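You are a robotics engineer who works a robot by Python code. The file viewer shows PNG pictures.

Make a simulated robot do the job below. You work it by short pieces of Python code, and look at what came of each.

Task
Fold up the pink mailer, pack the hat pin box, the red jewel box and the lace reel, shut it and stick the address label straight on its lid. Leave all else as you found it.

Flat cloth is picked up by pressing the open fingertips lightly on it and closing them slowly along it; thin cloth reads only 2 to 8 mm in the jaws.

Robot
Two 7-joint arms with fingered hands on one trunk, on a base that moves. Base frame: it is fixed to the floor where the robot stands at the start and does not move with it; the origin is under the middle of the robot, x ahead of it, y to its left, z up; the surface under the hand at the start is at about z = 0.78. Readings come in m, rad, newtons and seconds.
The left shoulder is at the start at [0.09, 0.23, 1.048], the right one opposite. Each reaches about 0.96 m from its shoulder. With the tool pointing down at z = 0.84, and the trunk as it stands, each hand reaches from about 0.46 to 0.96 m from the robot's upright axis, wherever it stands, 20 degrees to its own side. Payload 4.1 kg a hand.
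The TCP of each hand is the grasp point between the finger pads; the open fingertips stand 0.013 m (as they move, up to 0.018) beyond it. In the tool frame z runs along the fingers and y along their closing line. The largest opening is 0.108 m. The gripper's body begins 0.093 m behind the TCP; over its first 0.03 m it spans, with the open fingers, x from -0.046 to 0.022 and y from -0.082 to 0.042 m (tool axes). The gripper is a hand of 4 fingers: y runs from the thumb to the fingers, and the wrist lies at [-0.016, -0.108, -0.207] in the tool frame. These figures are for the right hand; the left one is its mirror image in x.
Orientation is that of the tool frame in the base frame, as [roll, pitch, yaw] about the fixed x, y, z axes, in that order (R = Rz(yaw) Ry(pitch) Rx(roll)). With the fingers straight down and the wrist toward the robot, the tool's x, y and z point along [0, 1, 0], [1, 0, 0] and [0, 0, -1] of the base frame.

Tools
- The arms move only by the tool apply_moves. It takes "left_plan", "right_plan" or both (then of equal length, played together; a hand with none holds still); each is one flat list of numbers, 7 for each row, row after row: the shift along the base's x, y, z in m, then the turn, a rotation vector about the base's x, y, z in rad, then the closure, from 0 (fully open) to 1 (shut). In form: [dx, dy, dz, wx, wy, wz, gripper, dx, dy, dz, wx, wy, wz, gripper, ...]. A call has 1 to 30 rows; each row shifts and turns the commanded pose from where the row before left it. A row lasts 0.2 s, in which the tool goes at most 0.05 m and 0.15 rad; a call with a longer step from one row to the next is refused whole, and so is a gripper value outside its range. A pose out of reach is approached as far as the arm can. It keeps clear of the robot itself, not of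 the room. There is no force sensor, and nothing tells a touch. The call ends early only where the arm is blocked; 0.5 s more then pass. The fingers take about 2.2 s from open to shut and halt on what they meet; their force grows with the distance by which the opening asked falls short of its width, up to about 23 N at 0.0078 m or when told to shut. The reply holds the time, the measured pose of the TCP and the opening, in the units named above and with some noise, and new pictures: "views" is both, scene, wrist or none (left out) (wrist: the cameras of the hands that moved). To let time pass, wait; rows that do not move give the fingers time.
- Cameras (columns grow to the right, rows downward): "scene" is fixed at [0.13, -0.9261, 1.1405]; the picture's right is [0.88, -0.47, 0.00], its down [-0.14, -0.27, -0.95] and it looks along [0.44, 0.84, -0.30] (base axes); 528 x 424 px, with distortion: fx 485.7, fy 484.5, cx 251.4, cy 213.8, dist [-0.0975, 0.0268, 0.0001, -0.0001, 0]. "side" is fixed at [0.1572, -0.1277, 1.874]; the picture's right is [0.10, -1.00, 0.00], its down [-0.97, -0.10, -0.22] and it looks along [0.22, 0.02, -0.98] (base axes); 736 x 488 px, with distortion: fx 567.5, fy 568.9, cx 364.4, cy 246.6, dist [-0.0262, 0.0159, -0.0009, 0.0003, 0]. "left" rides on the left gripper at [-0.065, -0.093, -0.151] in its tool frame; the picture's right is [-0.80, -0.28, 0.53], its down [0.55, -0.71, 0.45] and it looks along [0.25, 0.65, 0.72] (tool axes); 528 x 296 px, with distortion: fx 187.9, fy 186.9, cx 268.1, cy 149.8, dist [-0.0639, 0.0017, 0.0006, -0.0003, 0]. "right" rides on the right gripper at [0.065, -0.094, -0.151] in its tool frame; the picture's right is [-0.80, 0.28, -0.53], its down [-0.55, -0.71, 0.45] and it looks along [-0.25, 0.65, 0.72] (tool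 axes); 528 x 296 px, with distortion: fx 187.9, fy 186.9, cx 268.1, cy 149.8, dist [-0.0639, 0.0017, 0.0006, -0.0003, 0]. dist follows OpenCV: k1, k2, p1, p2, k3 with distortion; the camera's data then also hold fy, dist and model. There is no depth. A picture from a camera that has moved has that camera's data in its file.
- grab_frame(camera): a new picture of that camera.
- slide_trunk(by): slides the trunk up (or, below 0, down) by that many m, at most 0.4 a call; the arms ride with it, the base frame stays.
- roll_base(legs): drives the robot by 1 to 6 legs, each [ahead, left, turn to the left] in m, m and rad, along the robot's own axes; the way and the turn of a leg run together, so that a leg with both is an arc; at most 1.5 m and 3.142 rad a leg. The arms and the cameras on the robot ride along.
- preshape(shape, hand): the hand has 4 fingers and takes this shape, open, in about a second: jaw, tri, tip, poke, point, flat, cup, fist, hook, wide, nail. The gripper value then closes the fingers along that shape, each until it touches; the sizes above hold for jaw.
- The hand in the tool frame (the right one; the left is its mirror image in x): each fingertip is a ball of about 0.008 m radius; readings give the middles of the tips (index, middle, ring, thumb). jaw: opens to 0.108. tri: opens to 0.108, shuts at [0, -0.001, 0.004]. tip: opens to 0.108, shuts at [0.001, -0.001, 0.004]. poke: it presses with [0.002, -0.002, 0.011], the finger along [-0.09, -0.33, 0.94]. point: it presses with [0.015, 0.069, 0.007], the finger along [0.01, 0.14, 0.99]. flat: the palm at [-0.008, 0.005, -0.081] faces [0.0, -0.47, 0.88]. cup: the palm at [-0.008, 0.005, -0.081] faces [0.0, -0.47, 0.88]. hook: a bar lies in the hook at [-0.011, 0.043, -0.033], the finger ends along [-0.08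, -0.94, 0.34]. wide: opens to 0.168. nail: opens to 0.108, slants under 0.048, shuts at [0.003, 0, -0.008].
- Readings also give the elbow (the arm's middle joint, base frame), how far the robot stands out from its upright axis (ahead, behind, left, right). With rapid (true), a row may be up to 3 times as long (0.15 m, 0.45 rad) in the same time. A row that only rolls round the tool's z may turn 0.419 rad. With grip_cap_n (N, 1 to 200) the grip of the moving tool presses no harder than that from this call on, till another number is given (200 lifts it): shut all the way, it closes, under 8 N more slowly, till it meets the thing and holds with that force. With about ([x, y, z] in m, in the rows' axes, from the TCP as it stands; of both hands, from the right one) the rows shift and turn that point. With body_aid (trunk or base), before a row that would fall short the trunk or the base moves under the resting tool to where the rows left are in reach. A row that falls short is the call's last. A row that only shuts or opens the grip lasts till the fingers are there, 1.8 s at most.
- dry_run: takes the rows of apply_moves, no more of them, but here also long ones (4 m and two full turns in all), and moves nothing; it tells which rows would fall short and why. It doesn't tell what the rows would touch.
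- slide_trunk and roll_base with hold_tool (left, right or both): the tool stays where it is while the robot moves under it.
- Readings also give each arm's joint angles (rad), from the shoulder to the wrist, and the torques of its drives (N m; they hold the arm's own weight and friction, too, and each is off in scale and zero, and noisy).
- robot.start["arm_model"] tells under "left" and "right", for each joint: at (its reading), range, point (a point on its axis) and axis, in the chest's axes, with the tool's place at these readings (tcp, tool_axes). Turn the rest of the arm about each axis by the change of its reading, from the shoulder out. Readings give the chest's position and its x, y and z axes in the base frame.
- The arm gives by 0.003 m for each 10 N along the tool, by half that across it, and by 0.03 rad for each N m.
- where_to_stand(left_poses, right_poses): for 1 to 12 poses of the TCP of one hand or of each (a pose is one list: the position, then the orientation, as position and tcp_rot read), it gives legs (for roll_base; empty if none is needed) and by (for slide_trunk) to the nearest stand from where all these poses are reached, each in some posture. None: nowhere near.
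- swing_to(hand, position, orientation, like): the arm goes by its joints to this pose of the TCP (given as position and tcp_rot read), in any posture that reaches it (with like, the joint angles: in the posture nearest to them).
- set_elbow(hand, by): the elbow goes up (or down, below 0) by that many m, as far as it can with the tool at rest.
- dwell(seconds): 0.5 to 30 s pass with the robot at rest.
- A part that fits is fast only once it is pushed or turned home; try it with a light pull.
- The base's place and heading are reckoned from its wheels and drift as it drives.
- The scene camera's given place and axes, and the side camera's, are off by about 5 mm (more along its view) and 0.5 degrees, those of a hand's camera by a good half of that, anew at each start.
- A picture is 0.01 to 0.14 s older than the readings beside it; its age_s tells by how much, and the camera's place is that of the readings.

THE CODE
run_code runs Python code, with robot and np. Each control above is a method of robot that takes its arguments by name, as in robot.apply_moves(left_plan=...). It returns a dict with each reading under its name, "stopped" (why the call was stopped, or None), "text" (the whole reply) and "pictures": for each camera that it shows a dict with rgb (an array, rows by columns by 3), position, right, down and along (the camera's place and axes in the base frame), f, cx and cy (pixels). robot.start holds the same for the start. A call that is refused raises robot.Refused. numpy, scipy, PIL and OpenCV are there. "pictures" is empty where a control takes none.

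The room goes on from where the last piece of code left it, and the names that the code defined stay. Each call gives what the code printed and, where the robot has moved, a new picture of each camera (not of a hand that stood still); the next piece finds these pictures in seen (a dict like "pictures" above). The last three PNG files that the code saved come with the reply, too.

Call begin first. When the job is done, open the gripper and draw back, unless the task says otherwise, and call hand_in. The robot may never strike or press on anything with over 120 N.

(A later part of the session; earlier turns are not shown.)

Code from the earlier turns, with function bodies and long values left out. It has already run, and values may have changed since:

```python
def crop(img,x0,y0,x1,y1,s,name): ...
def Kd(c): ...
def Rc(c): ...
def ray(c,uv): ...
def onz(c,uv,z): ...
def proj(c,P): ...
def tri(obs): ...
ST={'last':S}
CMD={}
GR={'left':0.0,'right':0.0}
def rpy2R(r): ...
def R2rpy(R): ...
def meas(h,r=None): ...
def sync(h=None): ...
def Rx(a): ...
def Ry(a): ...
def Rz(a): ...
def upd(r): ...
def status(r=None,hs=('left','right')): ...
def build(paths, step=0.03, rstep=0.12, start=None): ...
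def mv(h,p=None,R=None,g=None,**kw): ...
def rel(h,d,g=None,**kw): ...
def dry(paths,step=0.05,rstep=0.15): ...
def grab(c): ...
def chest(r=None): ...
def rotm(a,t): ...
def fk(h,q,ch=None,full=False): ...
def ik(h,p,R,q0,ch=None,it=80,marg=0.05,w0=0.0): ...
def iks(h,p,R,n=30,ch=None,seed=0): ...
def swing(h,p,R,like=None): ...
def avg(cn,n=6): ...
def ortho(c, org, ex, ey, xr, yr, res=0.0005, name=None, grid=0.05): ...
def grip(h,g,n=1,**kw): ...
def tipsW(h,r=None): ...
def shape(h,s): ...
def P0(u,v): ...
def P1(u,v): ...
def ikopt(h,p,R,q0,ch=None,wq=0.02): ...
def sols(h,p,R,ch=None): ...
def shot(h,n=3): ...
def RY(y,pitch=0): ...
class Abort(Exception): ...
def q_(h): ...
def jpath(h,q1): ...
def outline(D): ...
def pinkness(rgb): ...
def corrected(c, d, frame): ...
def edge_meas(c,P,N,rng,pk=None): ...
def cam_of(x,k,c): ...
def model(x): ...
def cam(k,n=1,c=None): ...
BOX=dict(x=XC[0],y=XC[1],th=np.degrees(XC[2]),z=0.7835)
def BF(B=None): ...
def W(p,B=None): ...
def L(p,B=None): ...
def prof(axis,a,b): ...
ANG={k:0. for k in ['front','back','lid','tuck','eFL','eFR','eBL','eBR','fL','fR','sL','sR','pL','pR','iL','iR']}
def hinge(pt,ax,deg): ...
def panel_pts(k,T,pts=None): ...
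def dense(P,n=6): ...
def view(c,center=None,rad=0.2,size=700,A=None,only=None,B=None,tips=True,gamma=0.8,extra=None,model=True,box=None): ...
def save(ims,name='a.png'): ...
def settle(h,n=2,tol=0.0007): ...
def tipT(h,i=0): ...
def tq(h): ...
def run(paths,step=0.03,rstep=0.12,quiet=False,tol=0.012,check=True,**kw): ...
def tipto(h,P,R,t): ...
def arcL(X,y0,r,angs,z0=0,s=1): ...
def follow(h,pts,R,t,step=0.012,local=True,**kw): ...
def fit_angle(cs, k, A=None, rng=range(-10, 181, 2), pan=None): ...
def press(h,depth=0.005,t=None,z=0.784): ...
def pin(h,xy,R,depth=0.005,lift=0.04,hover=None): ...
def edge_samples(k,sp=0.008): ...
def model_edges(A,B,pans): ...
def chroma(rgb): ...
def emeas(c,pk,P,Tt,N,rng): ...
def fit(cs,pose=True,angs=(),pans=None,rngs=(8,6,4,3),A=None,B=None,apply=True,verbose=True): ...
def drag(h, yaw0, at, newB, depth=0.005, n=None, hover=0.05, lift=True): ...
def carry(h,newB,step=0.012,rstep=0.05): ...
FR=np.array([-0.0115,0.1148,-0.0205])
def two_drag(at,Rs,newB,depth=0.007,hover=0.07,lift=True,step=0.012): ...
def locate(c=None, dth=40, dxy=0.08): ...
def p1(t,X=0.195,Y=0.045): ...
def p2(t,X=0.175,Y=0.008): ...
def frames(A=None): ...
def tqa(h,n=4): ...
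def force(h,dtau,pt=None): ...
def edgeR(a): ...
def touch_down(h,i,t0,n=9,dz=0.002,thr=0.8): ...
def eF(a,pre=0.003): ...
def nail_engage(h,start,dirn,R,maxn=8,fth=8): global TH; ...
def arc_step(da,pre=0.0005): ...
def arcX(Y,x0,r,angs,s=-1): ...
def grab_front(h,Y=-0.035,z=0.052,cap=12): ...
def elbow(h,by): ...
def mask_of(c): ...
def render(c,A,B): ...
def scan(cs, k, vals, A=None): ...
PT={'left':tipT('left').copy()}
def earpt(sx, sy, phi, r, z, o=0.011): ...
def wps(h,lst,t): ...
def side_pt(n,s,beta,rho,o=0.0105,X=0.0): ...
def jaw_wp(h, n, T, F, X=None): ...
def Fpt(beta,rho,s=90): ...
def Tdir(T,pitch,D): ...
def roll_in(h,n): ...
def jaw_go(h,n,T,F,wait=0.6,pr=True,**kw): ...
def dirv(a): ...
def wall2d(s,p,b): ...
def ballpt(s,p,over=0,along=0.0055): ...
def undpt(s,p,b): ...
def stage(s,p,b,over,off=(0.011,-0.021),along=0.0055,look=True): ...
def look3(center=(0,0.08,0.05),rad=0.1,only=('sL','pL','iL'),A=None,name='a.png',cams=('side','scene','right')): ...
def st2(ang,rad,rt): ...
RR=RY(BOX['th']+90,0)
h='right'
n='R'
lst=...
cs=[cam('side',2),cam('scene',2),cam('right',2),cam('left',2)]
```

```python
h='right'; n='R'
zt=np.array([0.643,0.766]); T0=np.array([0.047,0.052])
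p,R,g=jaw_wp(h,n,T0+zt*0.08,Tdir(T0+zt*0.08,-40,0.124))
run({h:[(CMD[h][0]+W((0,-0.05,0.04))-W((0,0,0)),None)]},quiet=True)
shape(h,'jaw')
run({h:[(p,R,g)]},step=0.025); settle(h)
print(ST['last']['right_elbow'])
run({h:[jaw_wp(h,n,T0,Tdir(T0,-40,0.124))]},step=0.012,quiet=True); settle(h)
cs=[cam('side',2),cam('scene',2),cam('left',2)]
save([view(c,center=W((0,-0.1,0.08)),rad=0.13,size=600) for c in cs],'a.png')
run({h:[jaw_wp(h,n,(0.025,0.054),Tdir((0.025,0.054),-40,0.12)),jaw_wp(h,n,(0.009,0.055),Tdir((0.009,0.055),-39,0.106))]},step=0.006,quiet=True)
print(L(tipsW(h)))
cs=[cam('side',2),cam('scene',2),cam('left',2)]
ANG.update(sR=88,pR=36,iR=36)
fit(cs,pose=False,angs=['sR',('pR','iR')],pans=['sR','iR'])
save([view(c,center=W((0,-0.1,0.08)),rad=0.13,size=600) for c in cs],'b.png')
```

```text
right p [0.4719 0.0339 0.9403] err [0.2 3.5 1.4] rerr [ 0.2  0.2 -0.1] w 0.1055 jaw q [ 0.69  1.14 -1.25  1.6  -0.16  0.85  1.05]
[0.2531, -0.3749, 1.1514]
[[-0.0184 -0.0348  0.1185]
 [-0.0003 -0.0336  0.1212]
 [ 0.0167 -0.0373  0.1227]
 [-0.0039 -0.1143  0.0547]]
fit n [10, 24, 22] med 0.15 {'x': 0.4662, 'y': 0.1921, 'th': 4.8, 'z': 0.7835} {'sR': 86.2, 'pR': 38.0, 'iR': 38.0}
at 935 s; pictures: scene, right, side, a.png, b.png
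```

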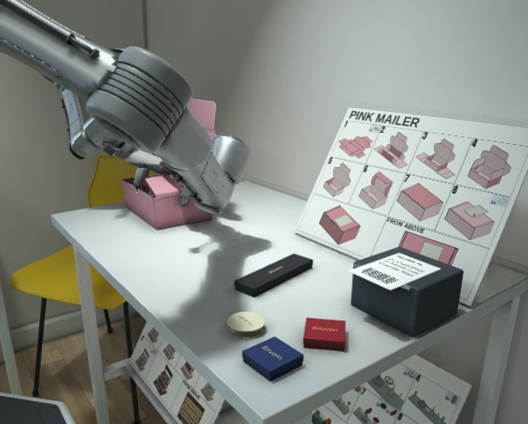

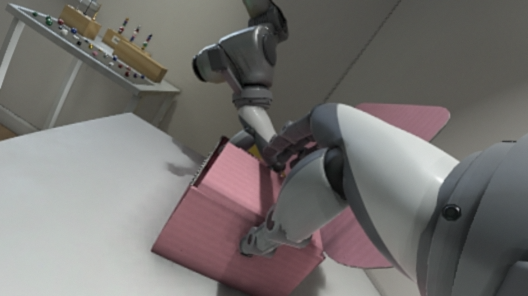

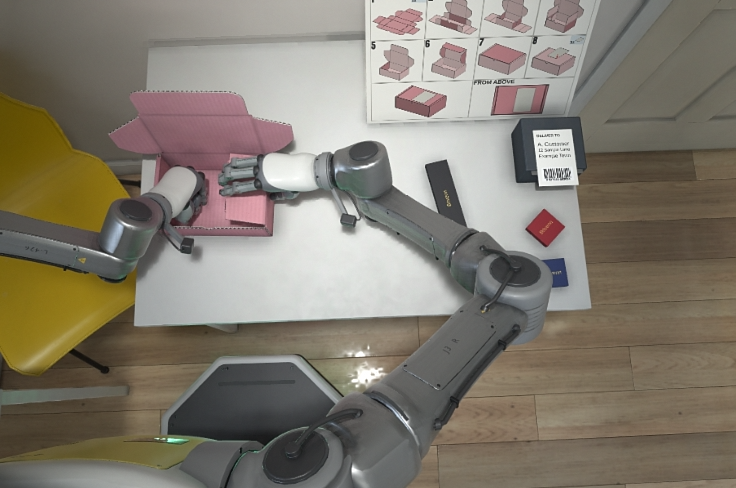

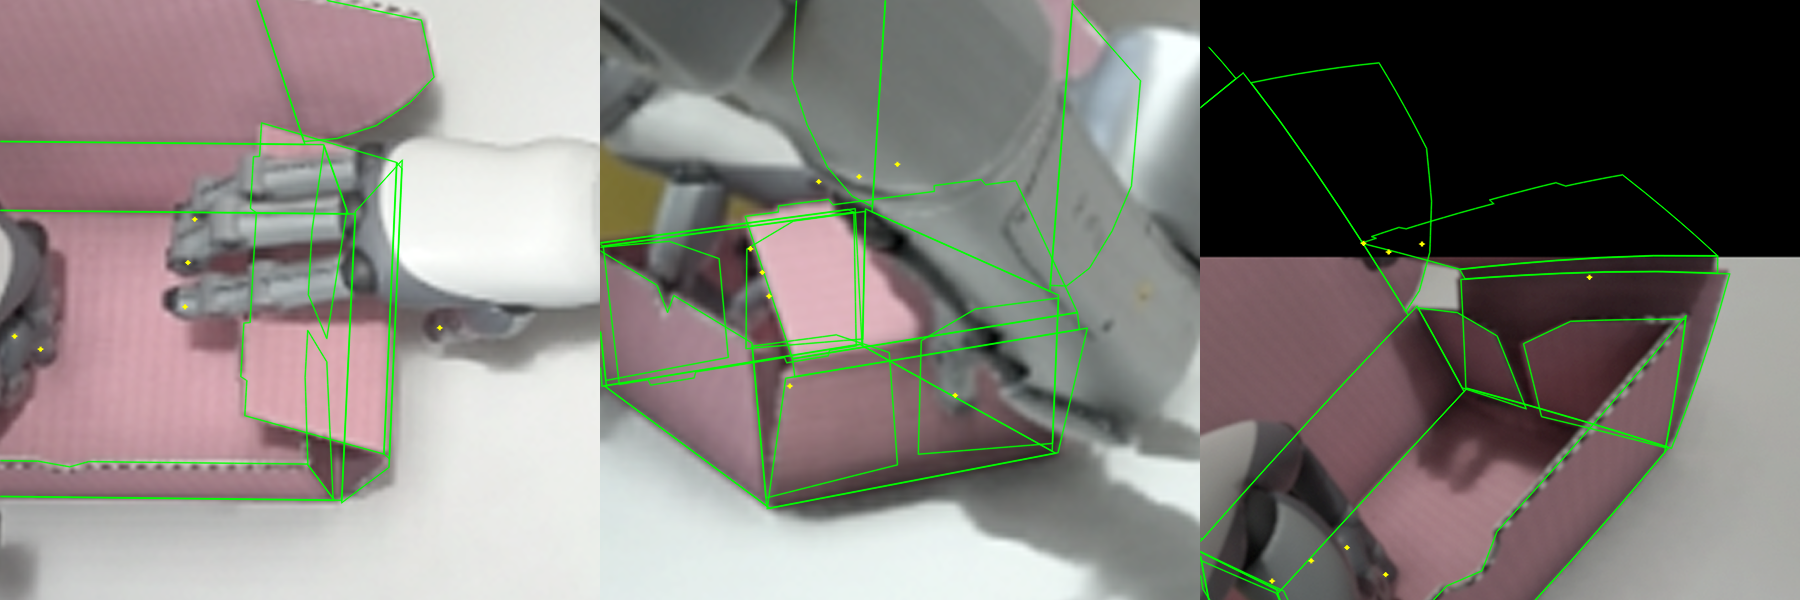

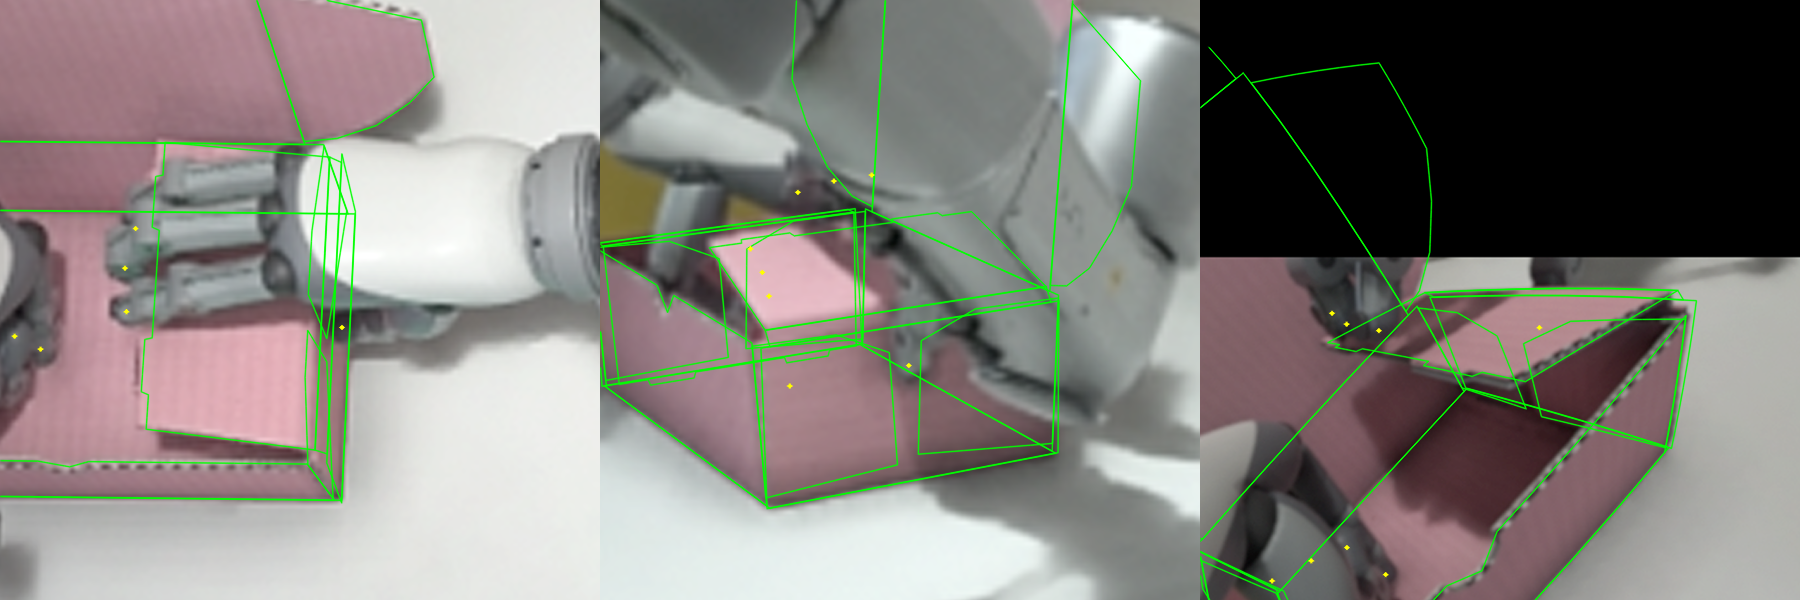

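```python
h='right'; n='R'
jaw_go(h,n,(0.0105,0.054),(-0.053,0.111))
jaw_go(h,n,(0.009,0.053),Fpt(85,.046))
jaw_go(h,n,(0.009,0.052),Fpt(102,.047))
jaw_go(h,n,(0.0095,0.042),Fpt(120,.049))
jaw_go(h,n,(0.0105,0.032),Fpt(140,.051))
jaw_go(h,n,(0.011,0.027),Fpt(155,.052))
jaw_go(h,n,(0.011,0.024),Fpt(167,.053))
cs=[cam('side',2),cam('scene',3),cam('left',3),cam('right',3)]
ANG.update(sR=89,pR=85,iR=85)
fit(cs[:2],pans=['base','back','lid','tuck','fR'],angs=['back','lid'],rngs=(5,4,3))
save([view(c,center=W((-0.02,-0.1,0.05)),rad=0.09,size=600,only=['sR','pR','iR','front']) for c in cs[:2]],'a.png')
save([view(c,center=W((-0.02,-0.1,0.04)),rad=0.07,size=700,model=False,gamma=0.55) for c in cs[2:]],'b.png')
```

```text
w 0.0708 u [-0.0515 -0.0525 -0.0482  0.0102] z [0.1075 0.109  0.1105 0.0541] want [-0.053  0.111] [0.0105 0.054 ]
w 0.0456 u [-0.0459 -0.047  -0.0409  0.007 ] z [0.0872 0.0868 0.0875 0.0532] want [-0.0501  0.0918] [0.009 0.053]
w 0.0527 u [-0.0545 -0.0541 -0.0484  0.0089] z [0.0737 0.0751 0.0764 0.0502] want [-0.0538  0.077 ] [0.009 0.052]
w 0.0483 u [-0.0527 -0.0525 -0.0521  0.0106] z [0.055  0.0568 0.0597 0.039 ] want [-0.0537  0.0603] [0.0095 0.042 ]
w 0.0378 u [-0.0459 -0.0453 -0.0432  0.006 ] z [0.039  0.0395 0.0424 0.0297] want [-0.0471  0.0424] [0.0105 0.032 ]
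w 0.0287 u [-0.0368 -0.0363 -0.0347  0.0096] z [0.0282 0.0294 0.0321 0.0252] want [-0.0379  0.0313] [0.011 0.027]
w 0.0227 u [-0.0263 -0.028  -0.0264  0.006 ] z [0.0235 0.0235 0.0279 0.0245] want [-0.0286  0.0241] [0.011 0.024]
fit n [84, 73] med 0.10 {'x': 0.4664, 'y': 0.192, 'th': 4.8529, 'z': 0.7835} {'back': 85.6, 'lid': -1.8}
at 949 s; pictures: scene, right, side, a.png, b.png
```

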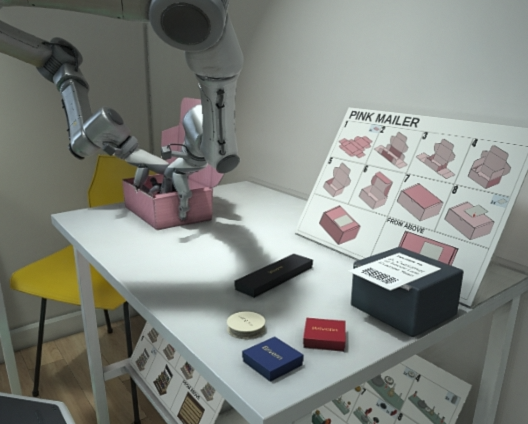

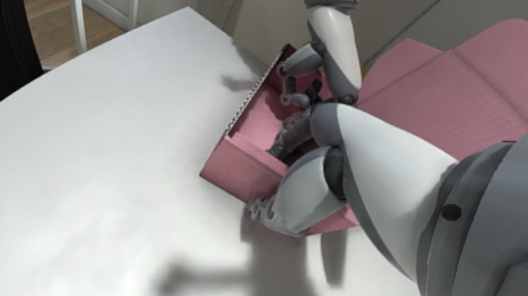

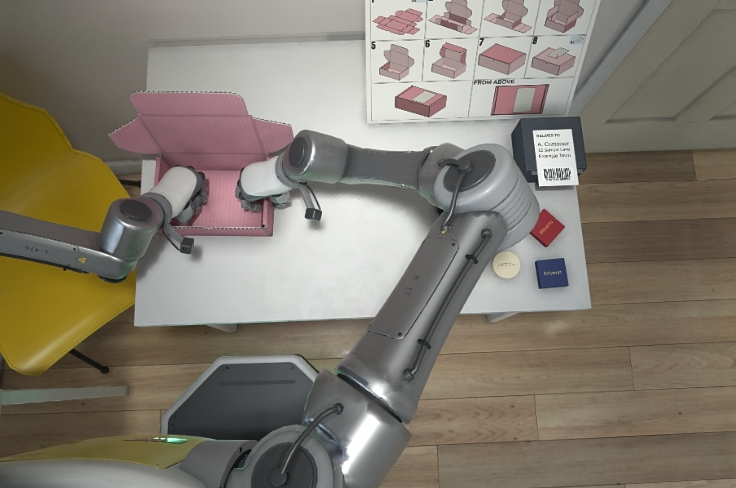

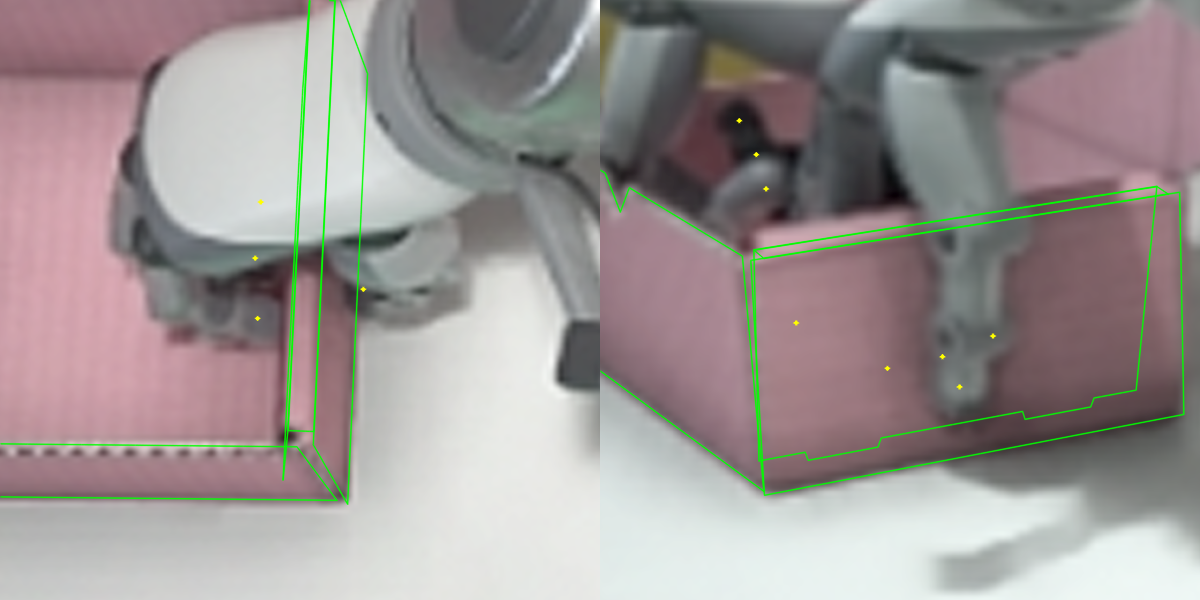

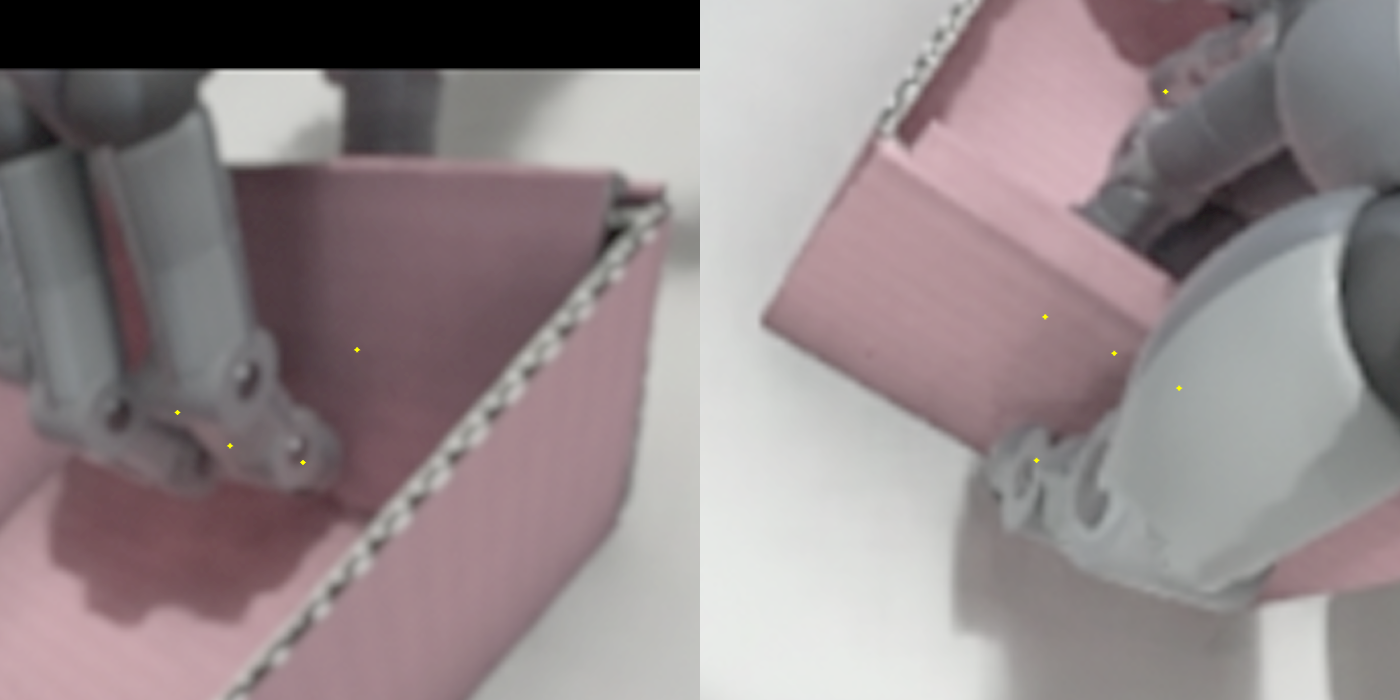

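```python
h='right'; n='R'
jaw_go(h,n,(0.0095,0.023),(-0.020,0.019))
r=grip(h,1.0,2,grip_cap_n=12); print('w',r[h+'_grip_width'])
def lookR(name):
    cs=[cam('scene',3),cam('left',3),cam('right',3)]
    A=dict(sR=90,pR=90,iR=90)
    save([view(cs[0],center=W((-0.04,-0.105,0.06)),rad=0.05,size=600,only=['sR','pR','iR'],A=A,tips=False),view(cs[1],center=W((-0.02,-0.1,0.04)),rad=0.06,size=600,model=False,gamma=0.55,tips=False),view(cs[2],center=W((-0.04,-0.105,0.06)),rad=0.04,size=600,only=['sR','pR','iR'],A=A,tips=False)],name)
lookR('a.png')
rel(h,(0,0,-0.004),step=0.002); upd(robot.dwell(seconds=0.5)); print('w',ST['last'][h+'_grip_width'])
lookR('b.png')
```

```text
w 0.0149 u [-0.0167 -0.0174 -0.0176  0.0073] z [0.0198 0.0191 0.0222 0.0226] want [-0.02   0.019] [0.0095 0.023 ]
w 0.0132
right p [0.4653 0.0873 0.8049] err [-1.9 -1.3  1.4] rerr [ 0.5  0.4 -0.1] w 0.0126 jaw q [ 1.39  0.81 -2.15  1.56 -0.62  0.3   1.77]
w 0.0121
at 953 s; pictures: scene, right, side, a.png, b.png
```

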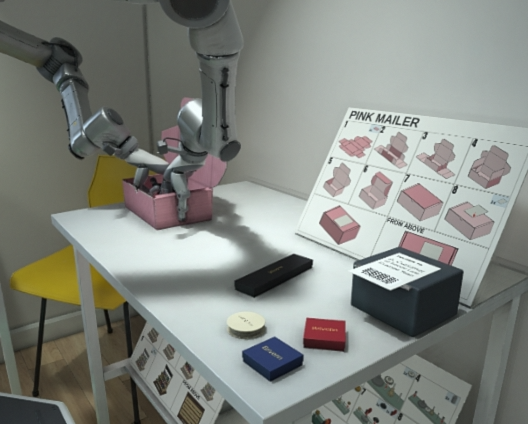

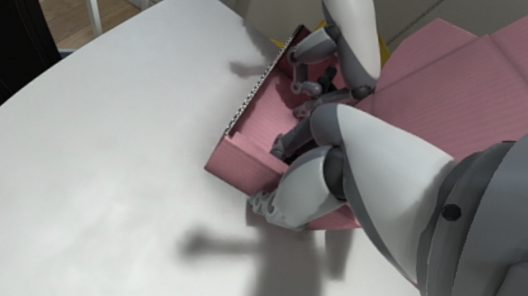

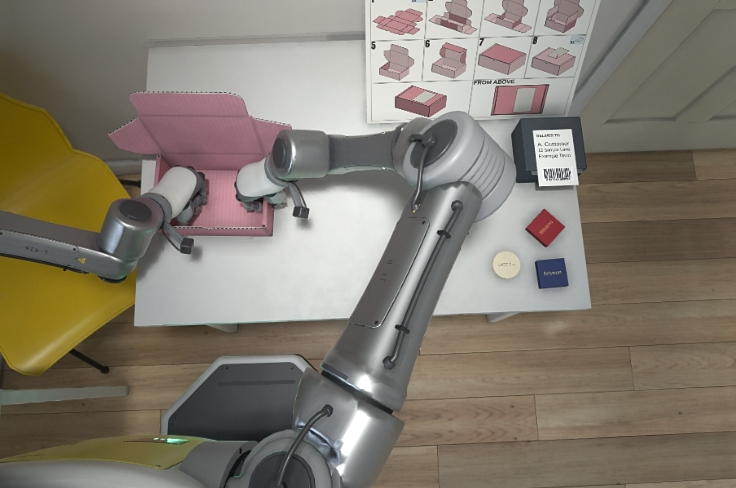

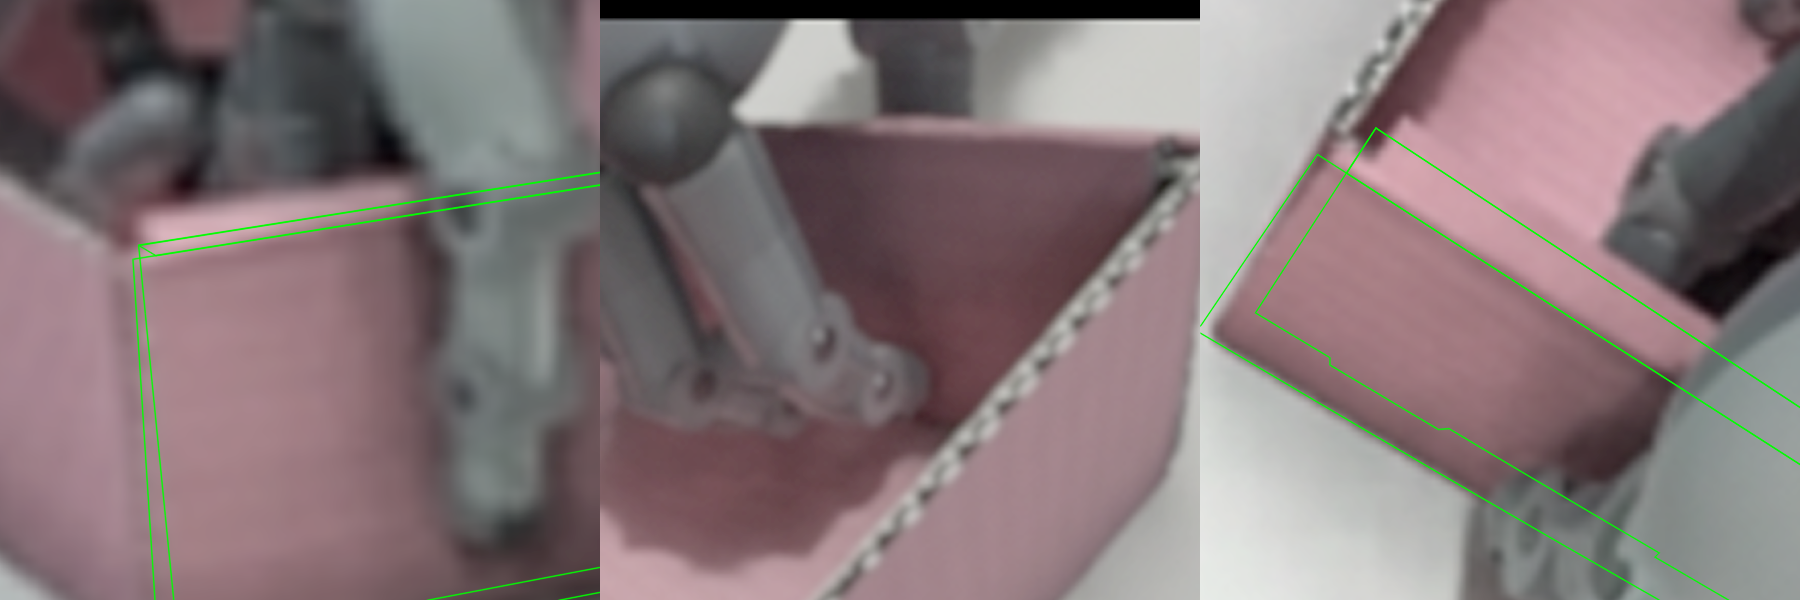

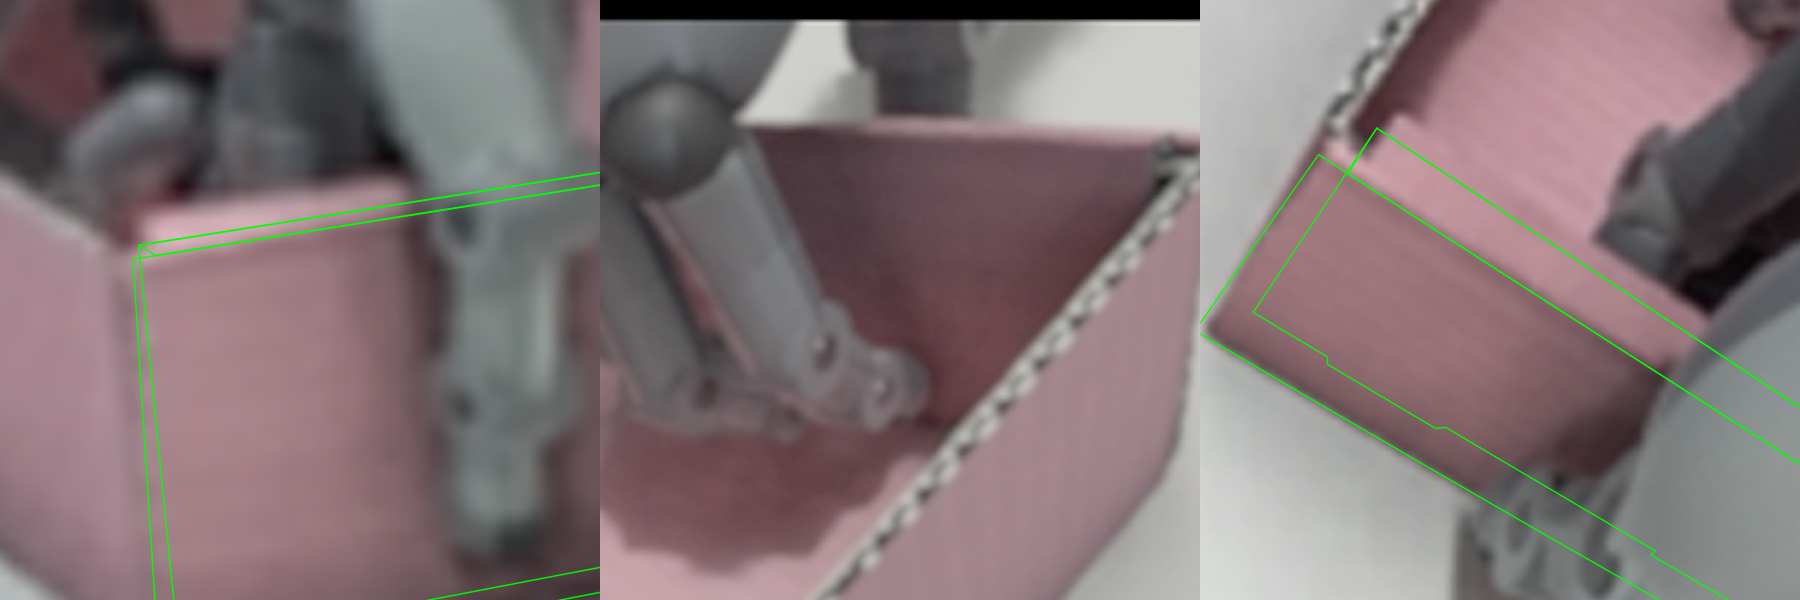

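```python
h='right'
rel(h,(0,0,0.002),step=0.002,quiet=True)
r=grip(h,1.0,2,grip_cap_n=18); upd(robot.dwell(seconds=0.5)); print('w',ST['last'][h+'_grip_width'])
lookR('a.png')
if ST['last'][h+'_grip_width']>0.0112:
    r=grip(h,1.0,2,grip_cap_n=200); upd(robot.dwell(seconds=0.5)); print('w',ST['last'][h+'_grip_width'])
    lookR('b.png')
```

```text
w 0.0098
at 955 s; pictures: scene, side, a.png
```

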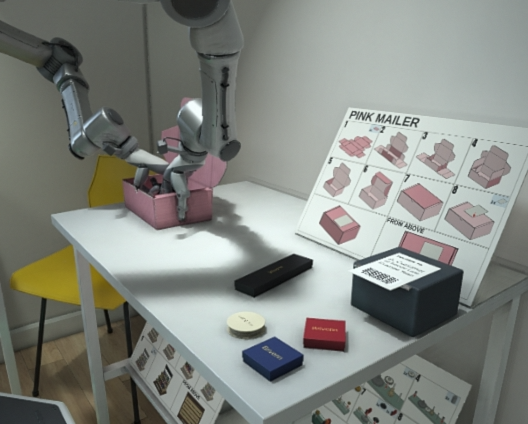

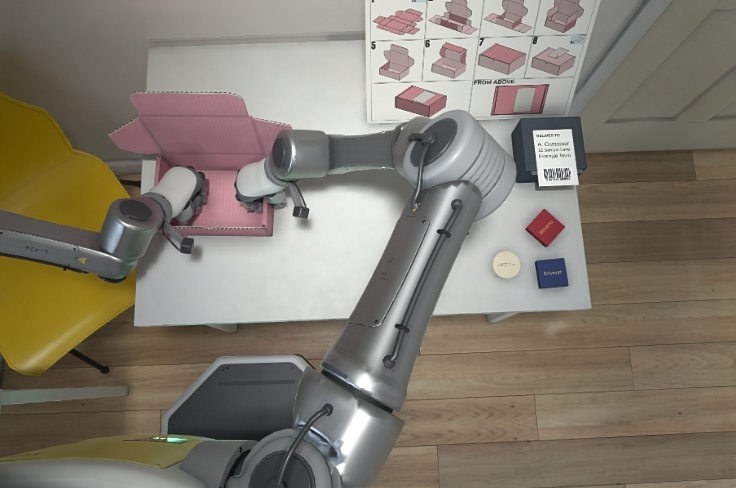

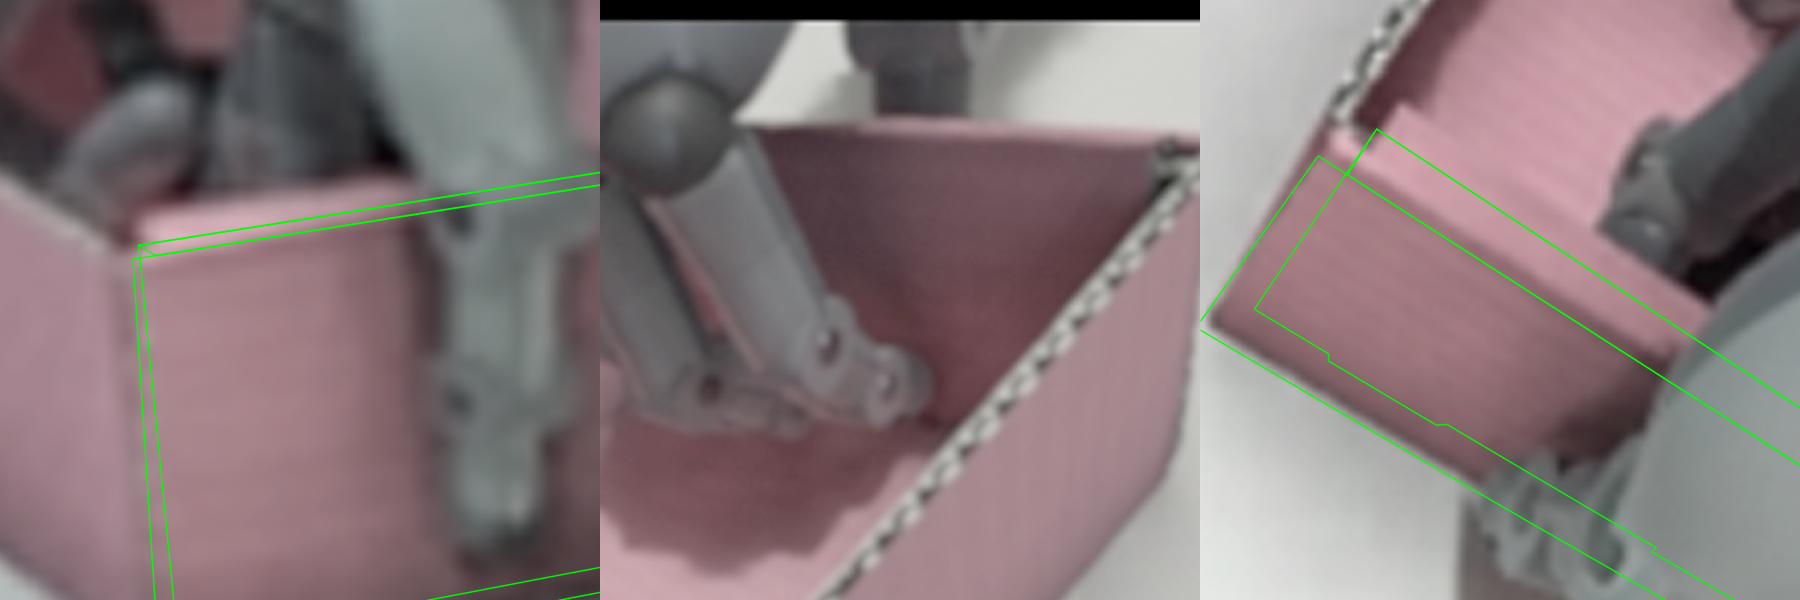

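```python
h='right'
run({h:[(CMD[h][0]+[0,0,-0.005],None)]},step=0.002,tol=0.02); upd(robot.dwell(seconds=0.5)); print('w',ST['last'][h+'_grip_width'])
lookR('a.png')
upd(robot.apply_moves(right_plan=[0,0,0,0,0,0,0.90, 0,0,0,0,0,0,0.87, 0,0,0,0,0,0,0.84,0,0,0,0,0,0,0.80],grip_cap_n=200)); GR[h]=0.80
upd(robot.dwell(seconds=0.6)); print('w',ST['last'][h+'_grip_width'])
lookR('b.png')
```

```text
right p [0.4652 0.0877 0.8045] err [-2.  -0.9  4. ] rerr [ 0.5  0.4 -0.1] w 0.0093 jaw q [ 1.39  0.81 -2.15  1.56 -0.62  0.3   1.77]
w 0.0101
w 0.0217
at 959 s; pictures: scene, right, side, a.png, b.png
```

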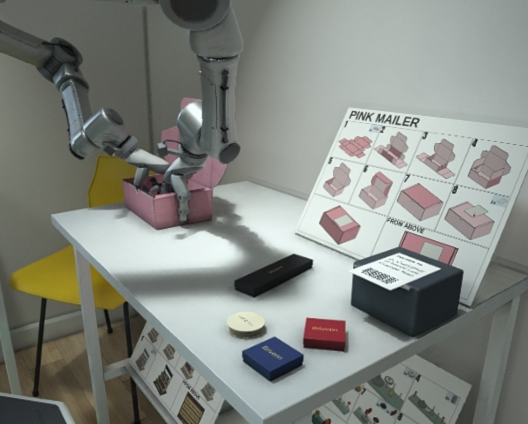

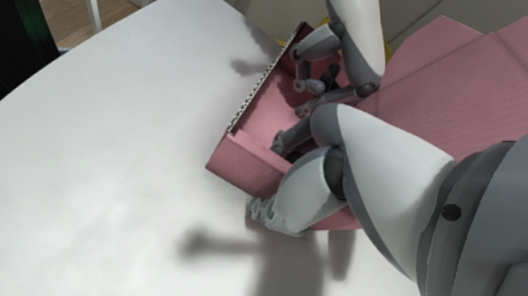

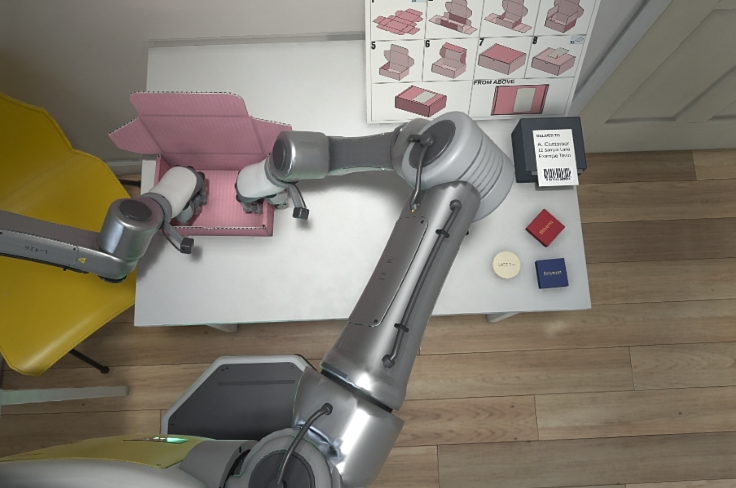

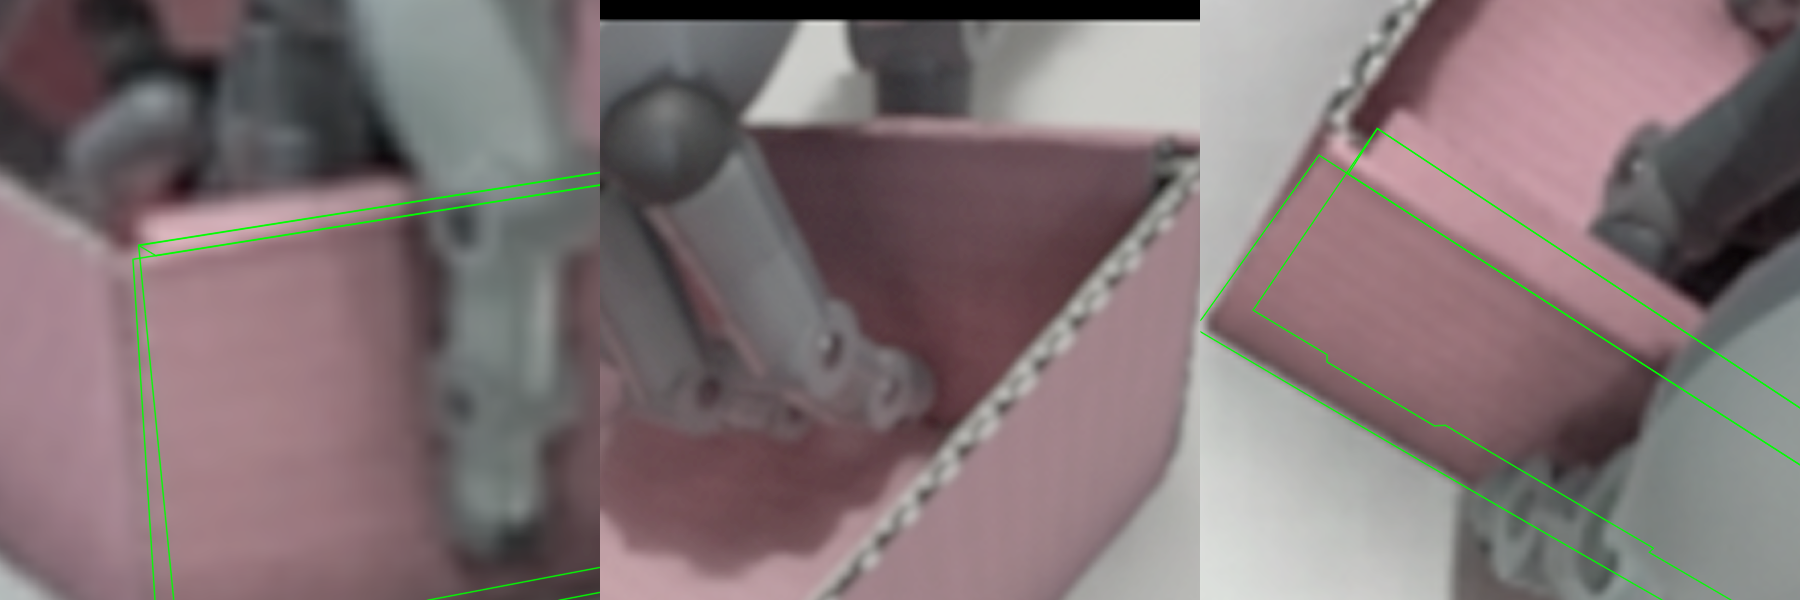

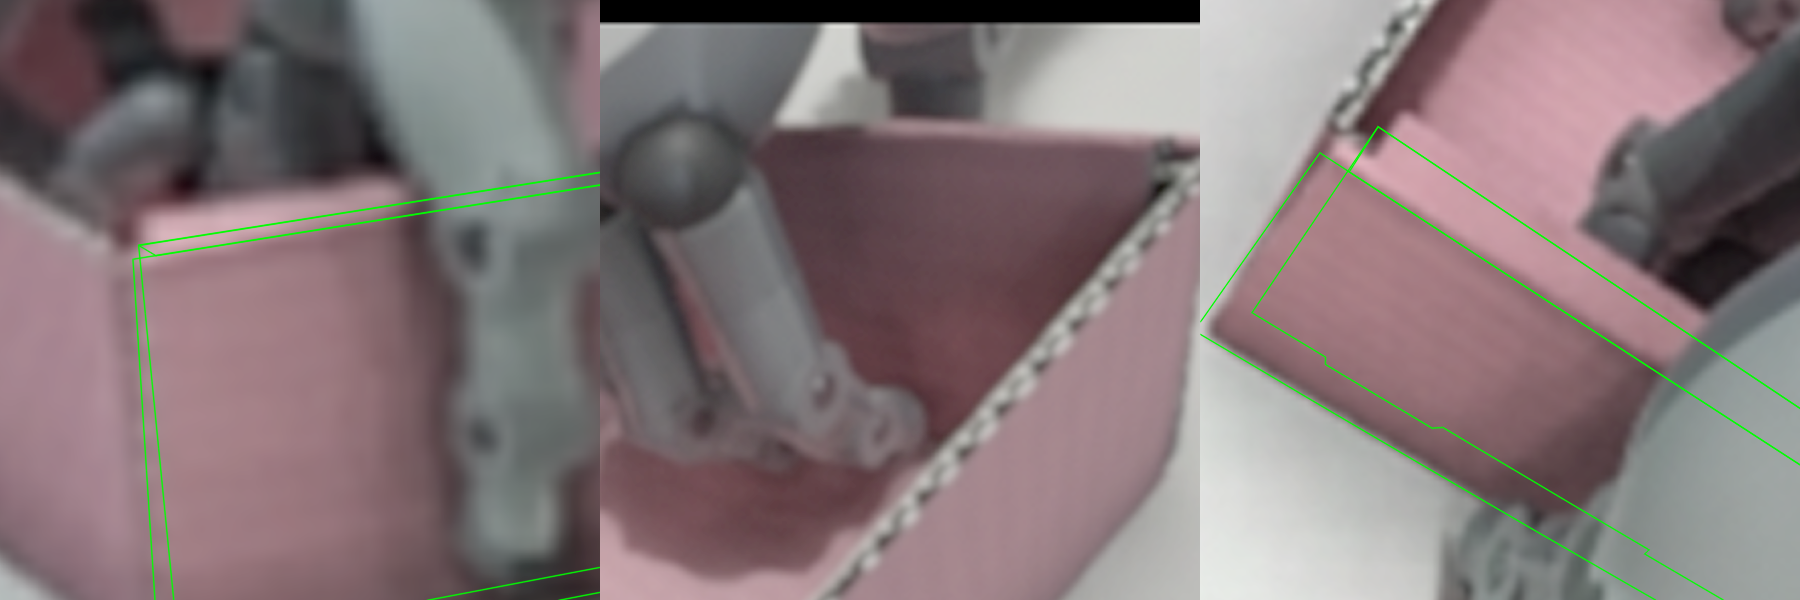

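```python
h='right'
rel(h,(0,0,0.004),quiet=True)
grip(h,0.55); upd(robot.dwell(seconds=1.0))
lookR('a.png')
sd=cam('side',3)
save([view(sd,center=W((-0.04,-0.1,0.04)),rad=0.06,model=False,tips=False)],'b.png')
```

```text
at 962 s; pictures: scene, right, side, a.png, b.png
```

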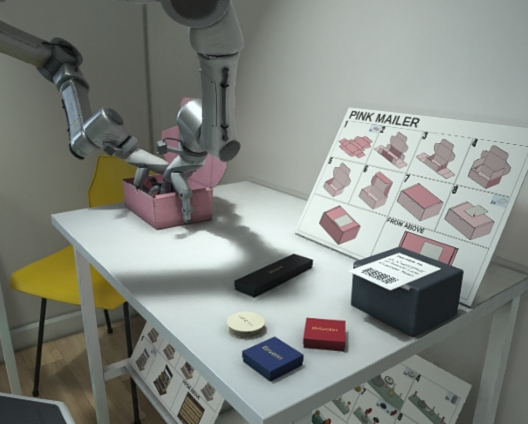

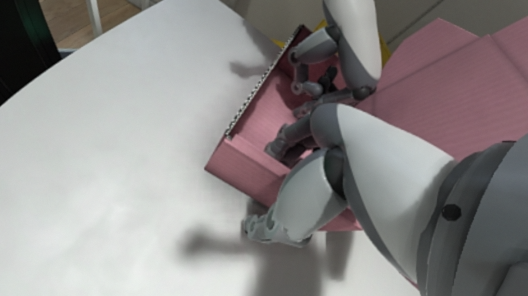

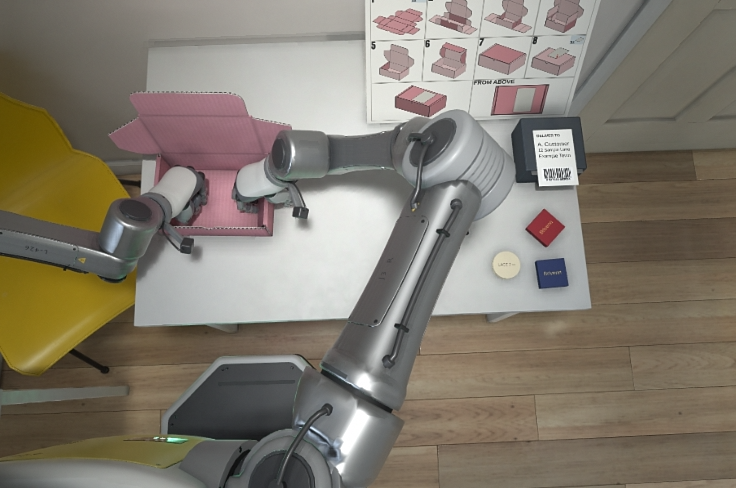

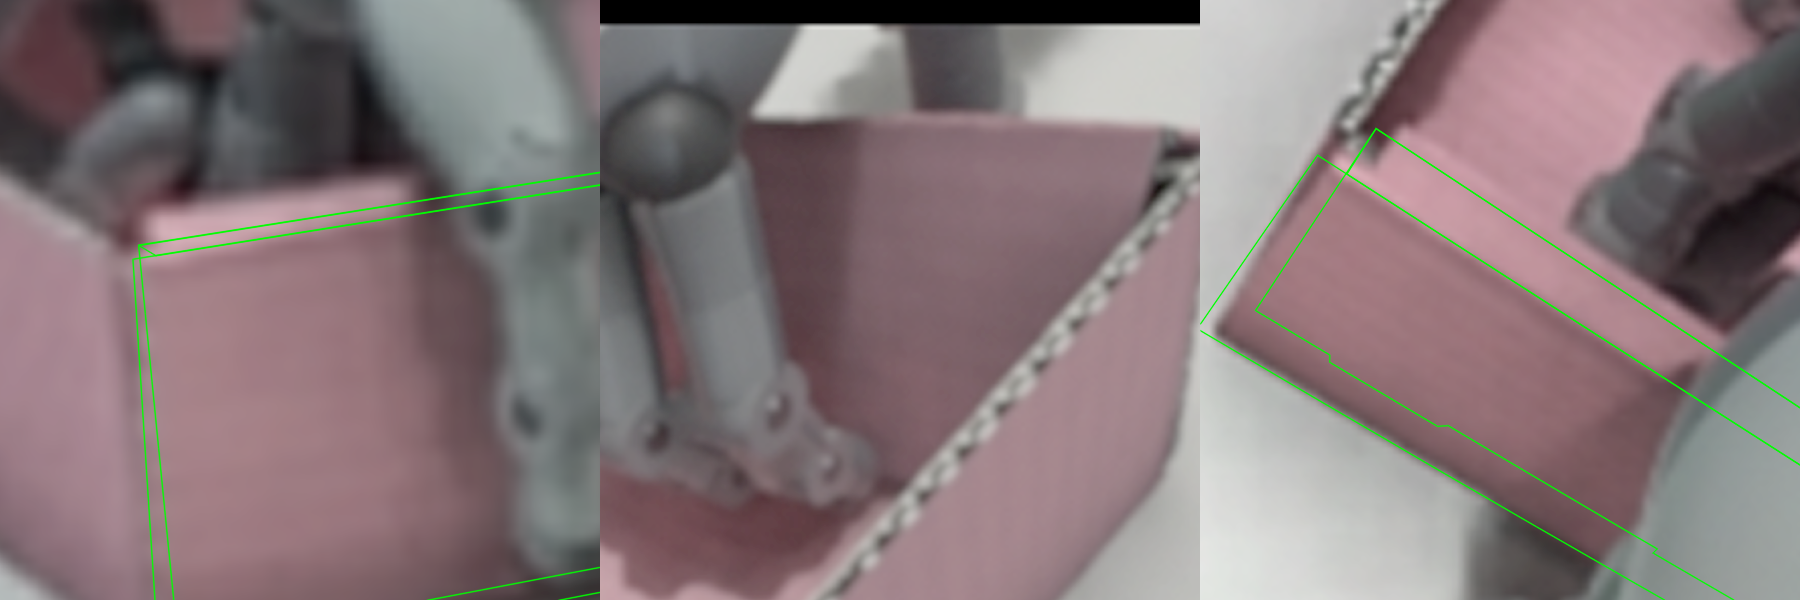

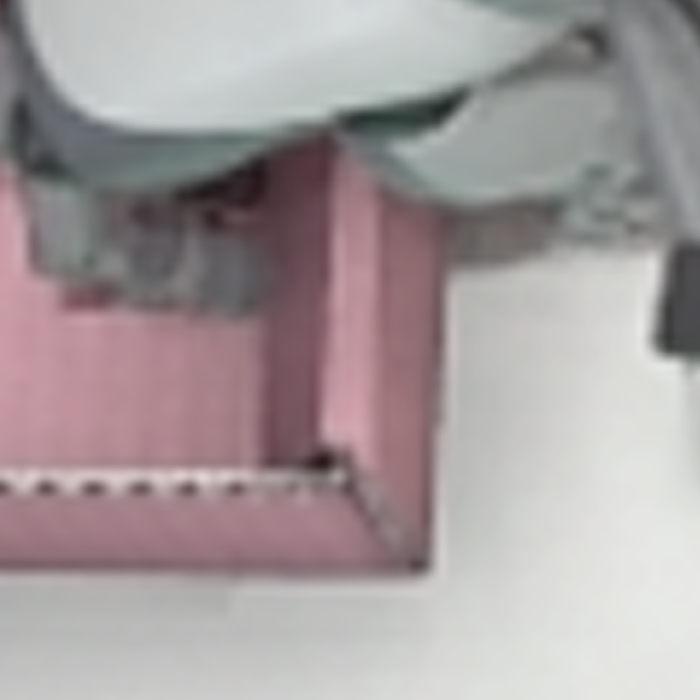

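```python
h='right'; n='R'
jaw_go(h,n,(0.011,0.024),(-0.028,0.023))
jaw_go(h,n,(0.0095,0.022),(-0.019,0.021))
r=grip(h,1.0,2,grip_cap_n=10); upd(robot.dwell(seconds=0.5)); print('w',ST['last'][h+'_grip_width'])
h='left'
rel(h,(0,0,0.03),tol=0.02,quiet=True)
run({h:[(CMD[h][0]+[0,0,0.1],None),(W((-0.09,0.02,0.15)),RY(BOX['th']-30,-5))]},quiet=True)
shape(h,'point')
RP=RY(BOX['th']-32,-6)
p=tipto(h,W((-0.056,-0.1035,0.08)),RP,PT[h])
for s in sols(h,p,RP)[:4]: print(s)
print(dry({h:[(p+[0,0,0.04],RP),(p,RP)]}))
print(L(p+RP@np.array([-0.065,-0.093,-0.151])), L(meas('right')[0]+meas('right')[1]@np.array([0.065,-0.094,-0.151])), ST['last']['right_grip_width'])
```

```text
w 0.0256 u [-0.0164 -0.0207 -0.0219  0.0069] z [0.0209 0.0216 0.0235 0.022 ] want [-0.028  0.023] [0.011 0.024]
w 0.0166 u [-0.0165 -0.0162 -0.0175  0.0034] z [0.0209 0.0218 0.0243 0.0228] want [-0.019  0.021] [0.0095 0.022 ]
w 0.0148
(0.42, array([ 0.24,  0.15, -1.02,  2.1 , -0.1 , -1.42,  0.54]), array([0.06, 0.43, 0.9 ]))
(0.42, array([ 0.24,  0.16, -1.02,  2.1 , -0.1 , -1.42,  0.54]), array([0.06, 0.43, 0.9 ]))
(0.42, array([ 0.24,  0.16, -1.02,  2.1 , -0.1 , -1.42,  0.54]), array([0.06, 0.43, 0.9 ]))
(0.42, array([ 0.24,  0.16, -1.02,  2.1 , -0.1 , -1.42,  0.54]), array([0.06, 0.43, 0.9 ]))
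every row is in reach
left fingertips at the last pose, as now bent (base frame): [[0.414, 0.085, 0.859], [0.356, 0.144, 0.915], [0.361, 0.159, 0.922], [0.386, 0.104, 0.888]]
{'stopped': None, 'text': 'every row is in reach\nleft fingertips at the last pose, as now bent (base frame): [[0.414, 0.085, 0.859], [0.356, 0.144, 0.915], [0.361, 0.159, 0.922], [0.386, 0.104, 0.888]]', 'every row is in reach': '', 'left fingertips at the last pose, as now bent (base frame)': [[0.414, 0.085, 0.859], [0.356, 0.144, 0.915], [0.361, 0.159, 0.922], [0.386, 0.104, 0.888]], 'pictures': {}}
[-0.2317 -0.0522  0.2133] [-0.0733 -0.1953  0.1781] 0.0142
at 972 s; pictures: scene, right, left, side
```

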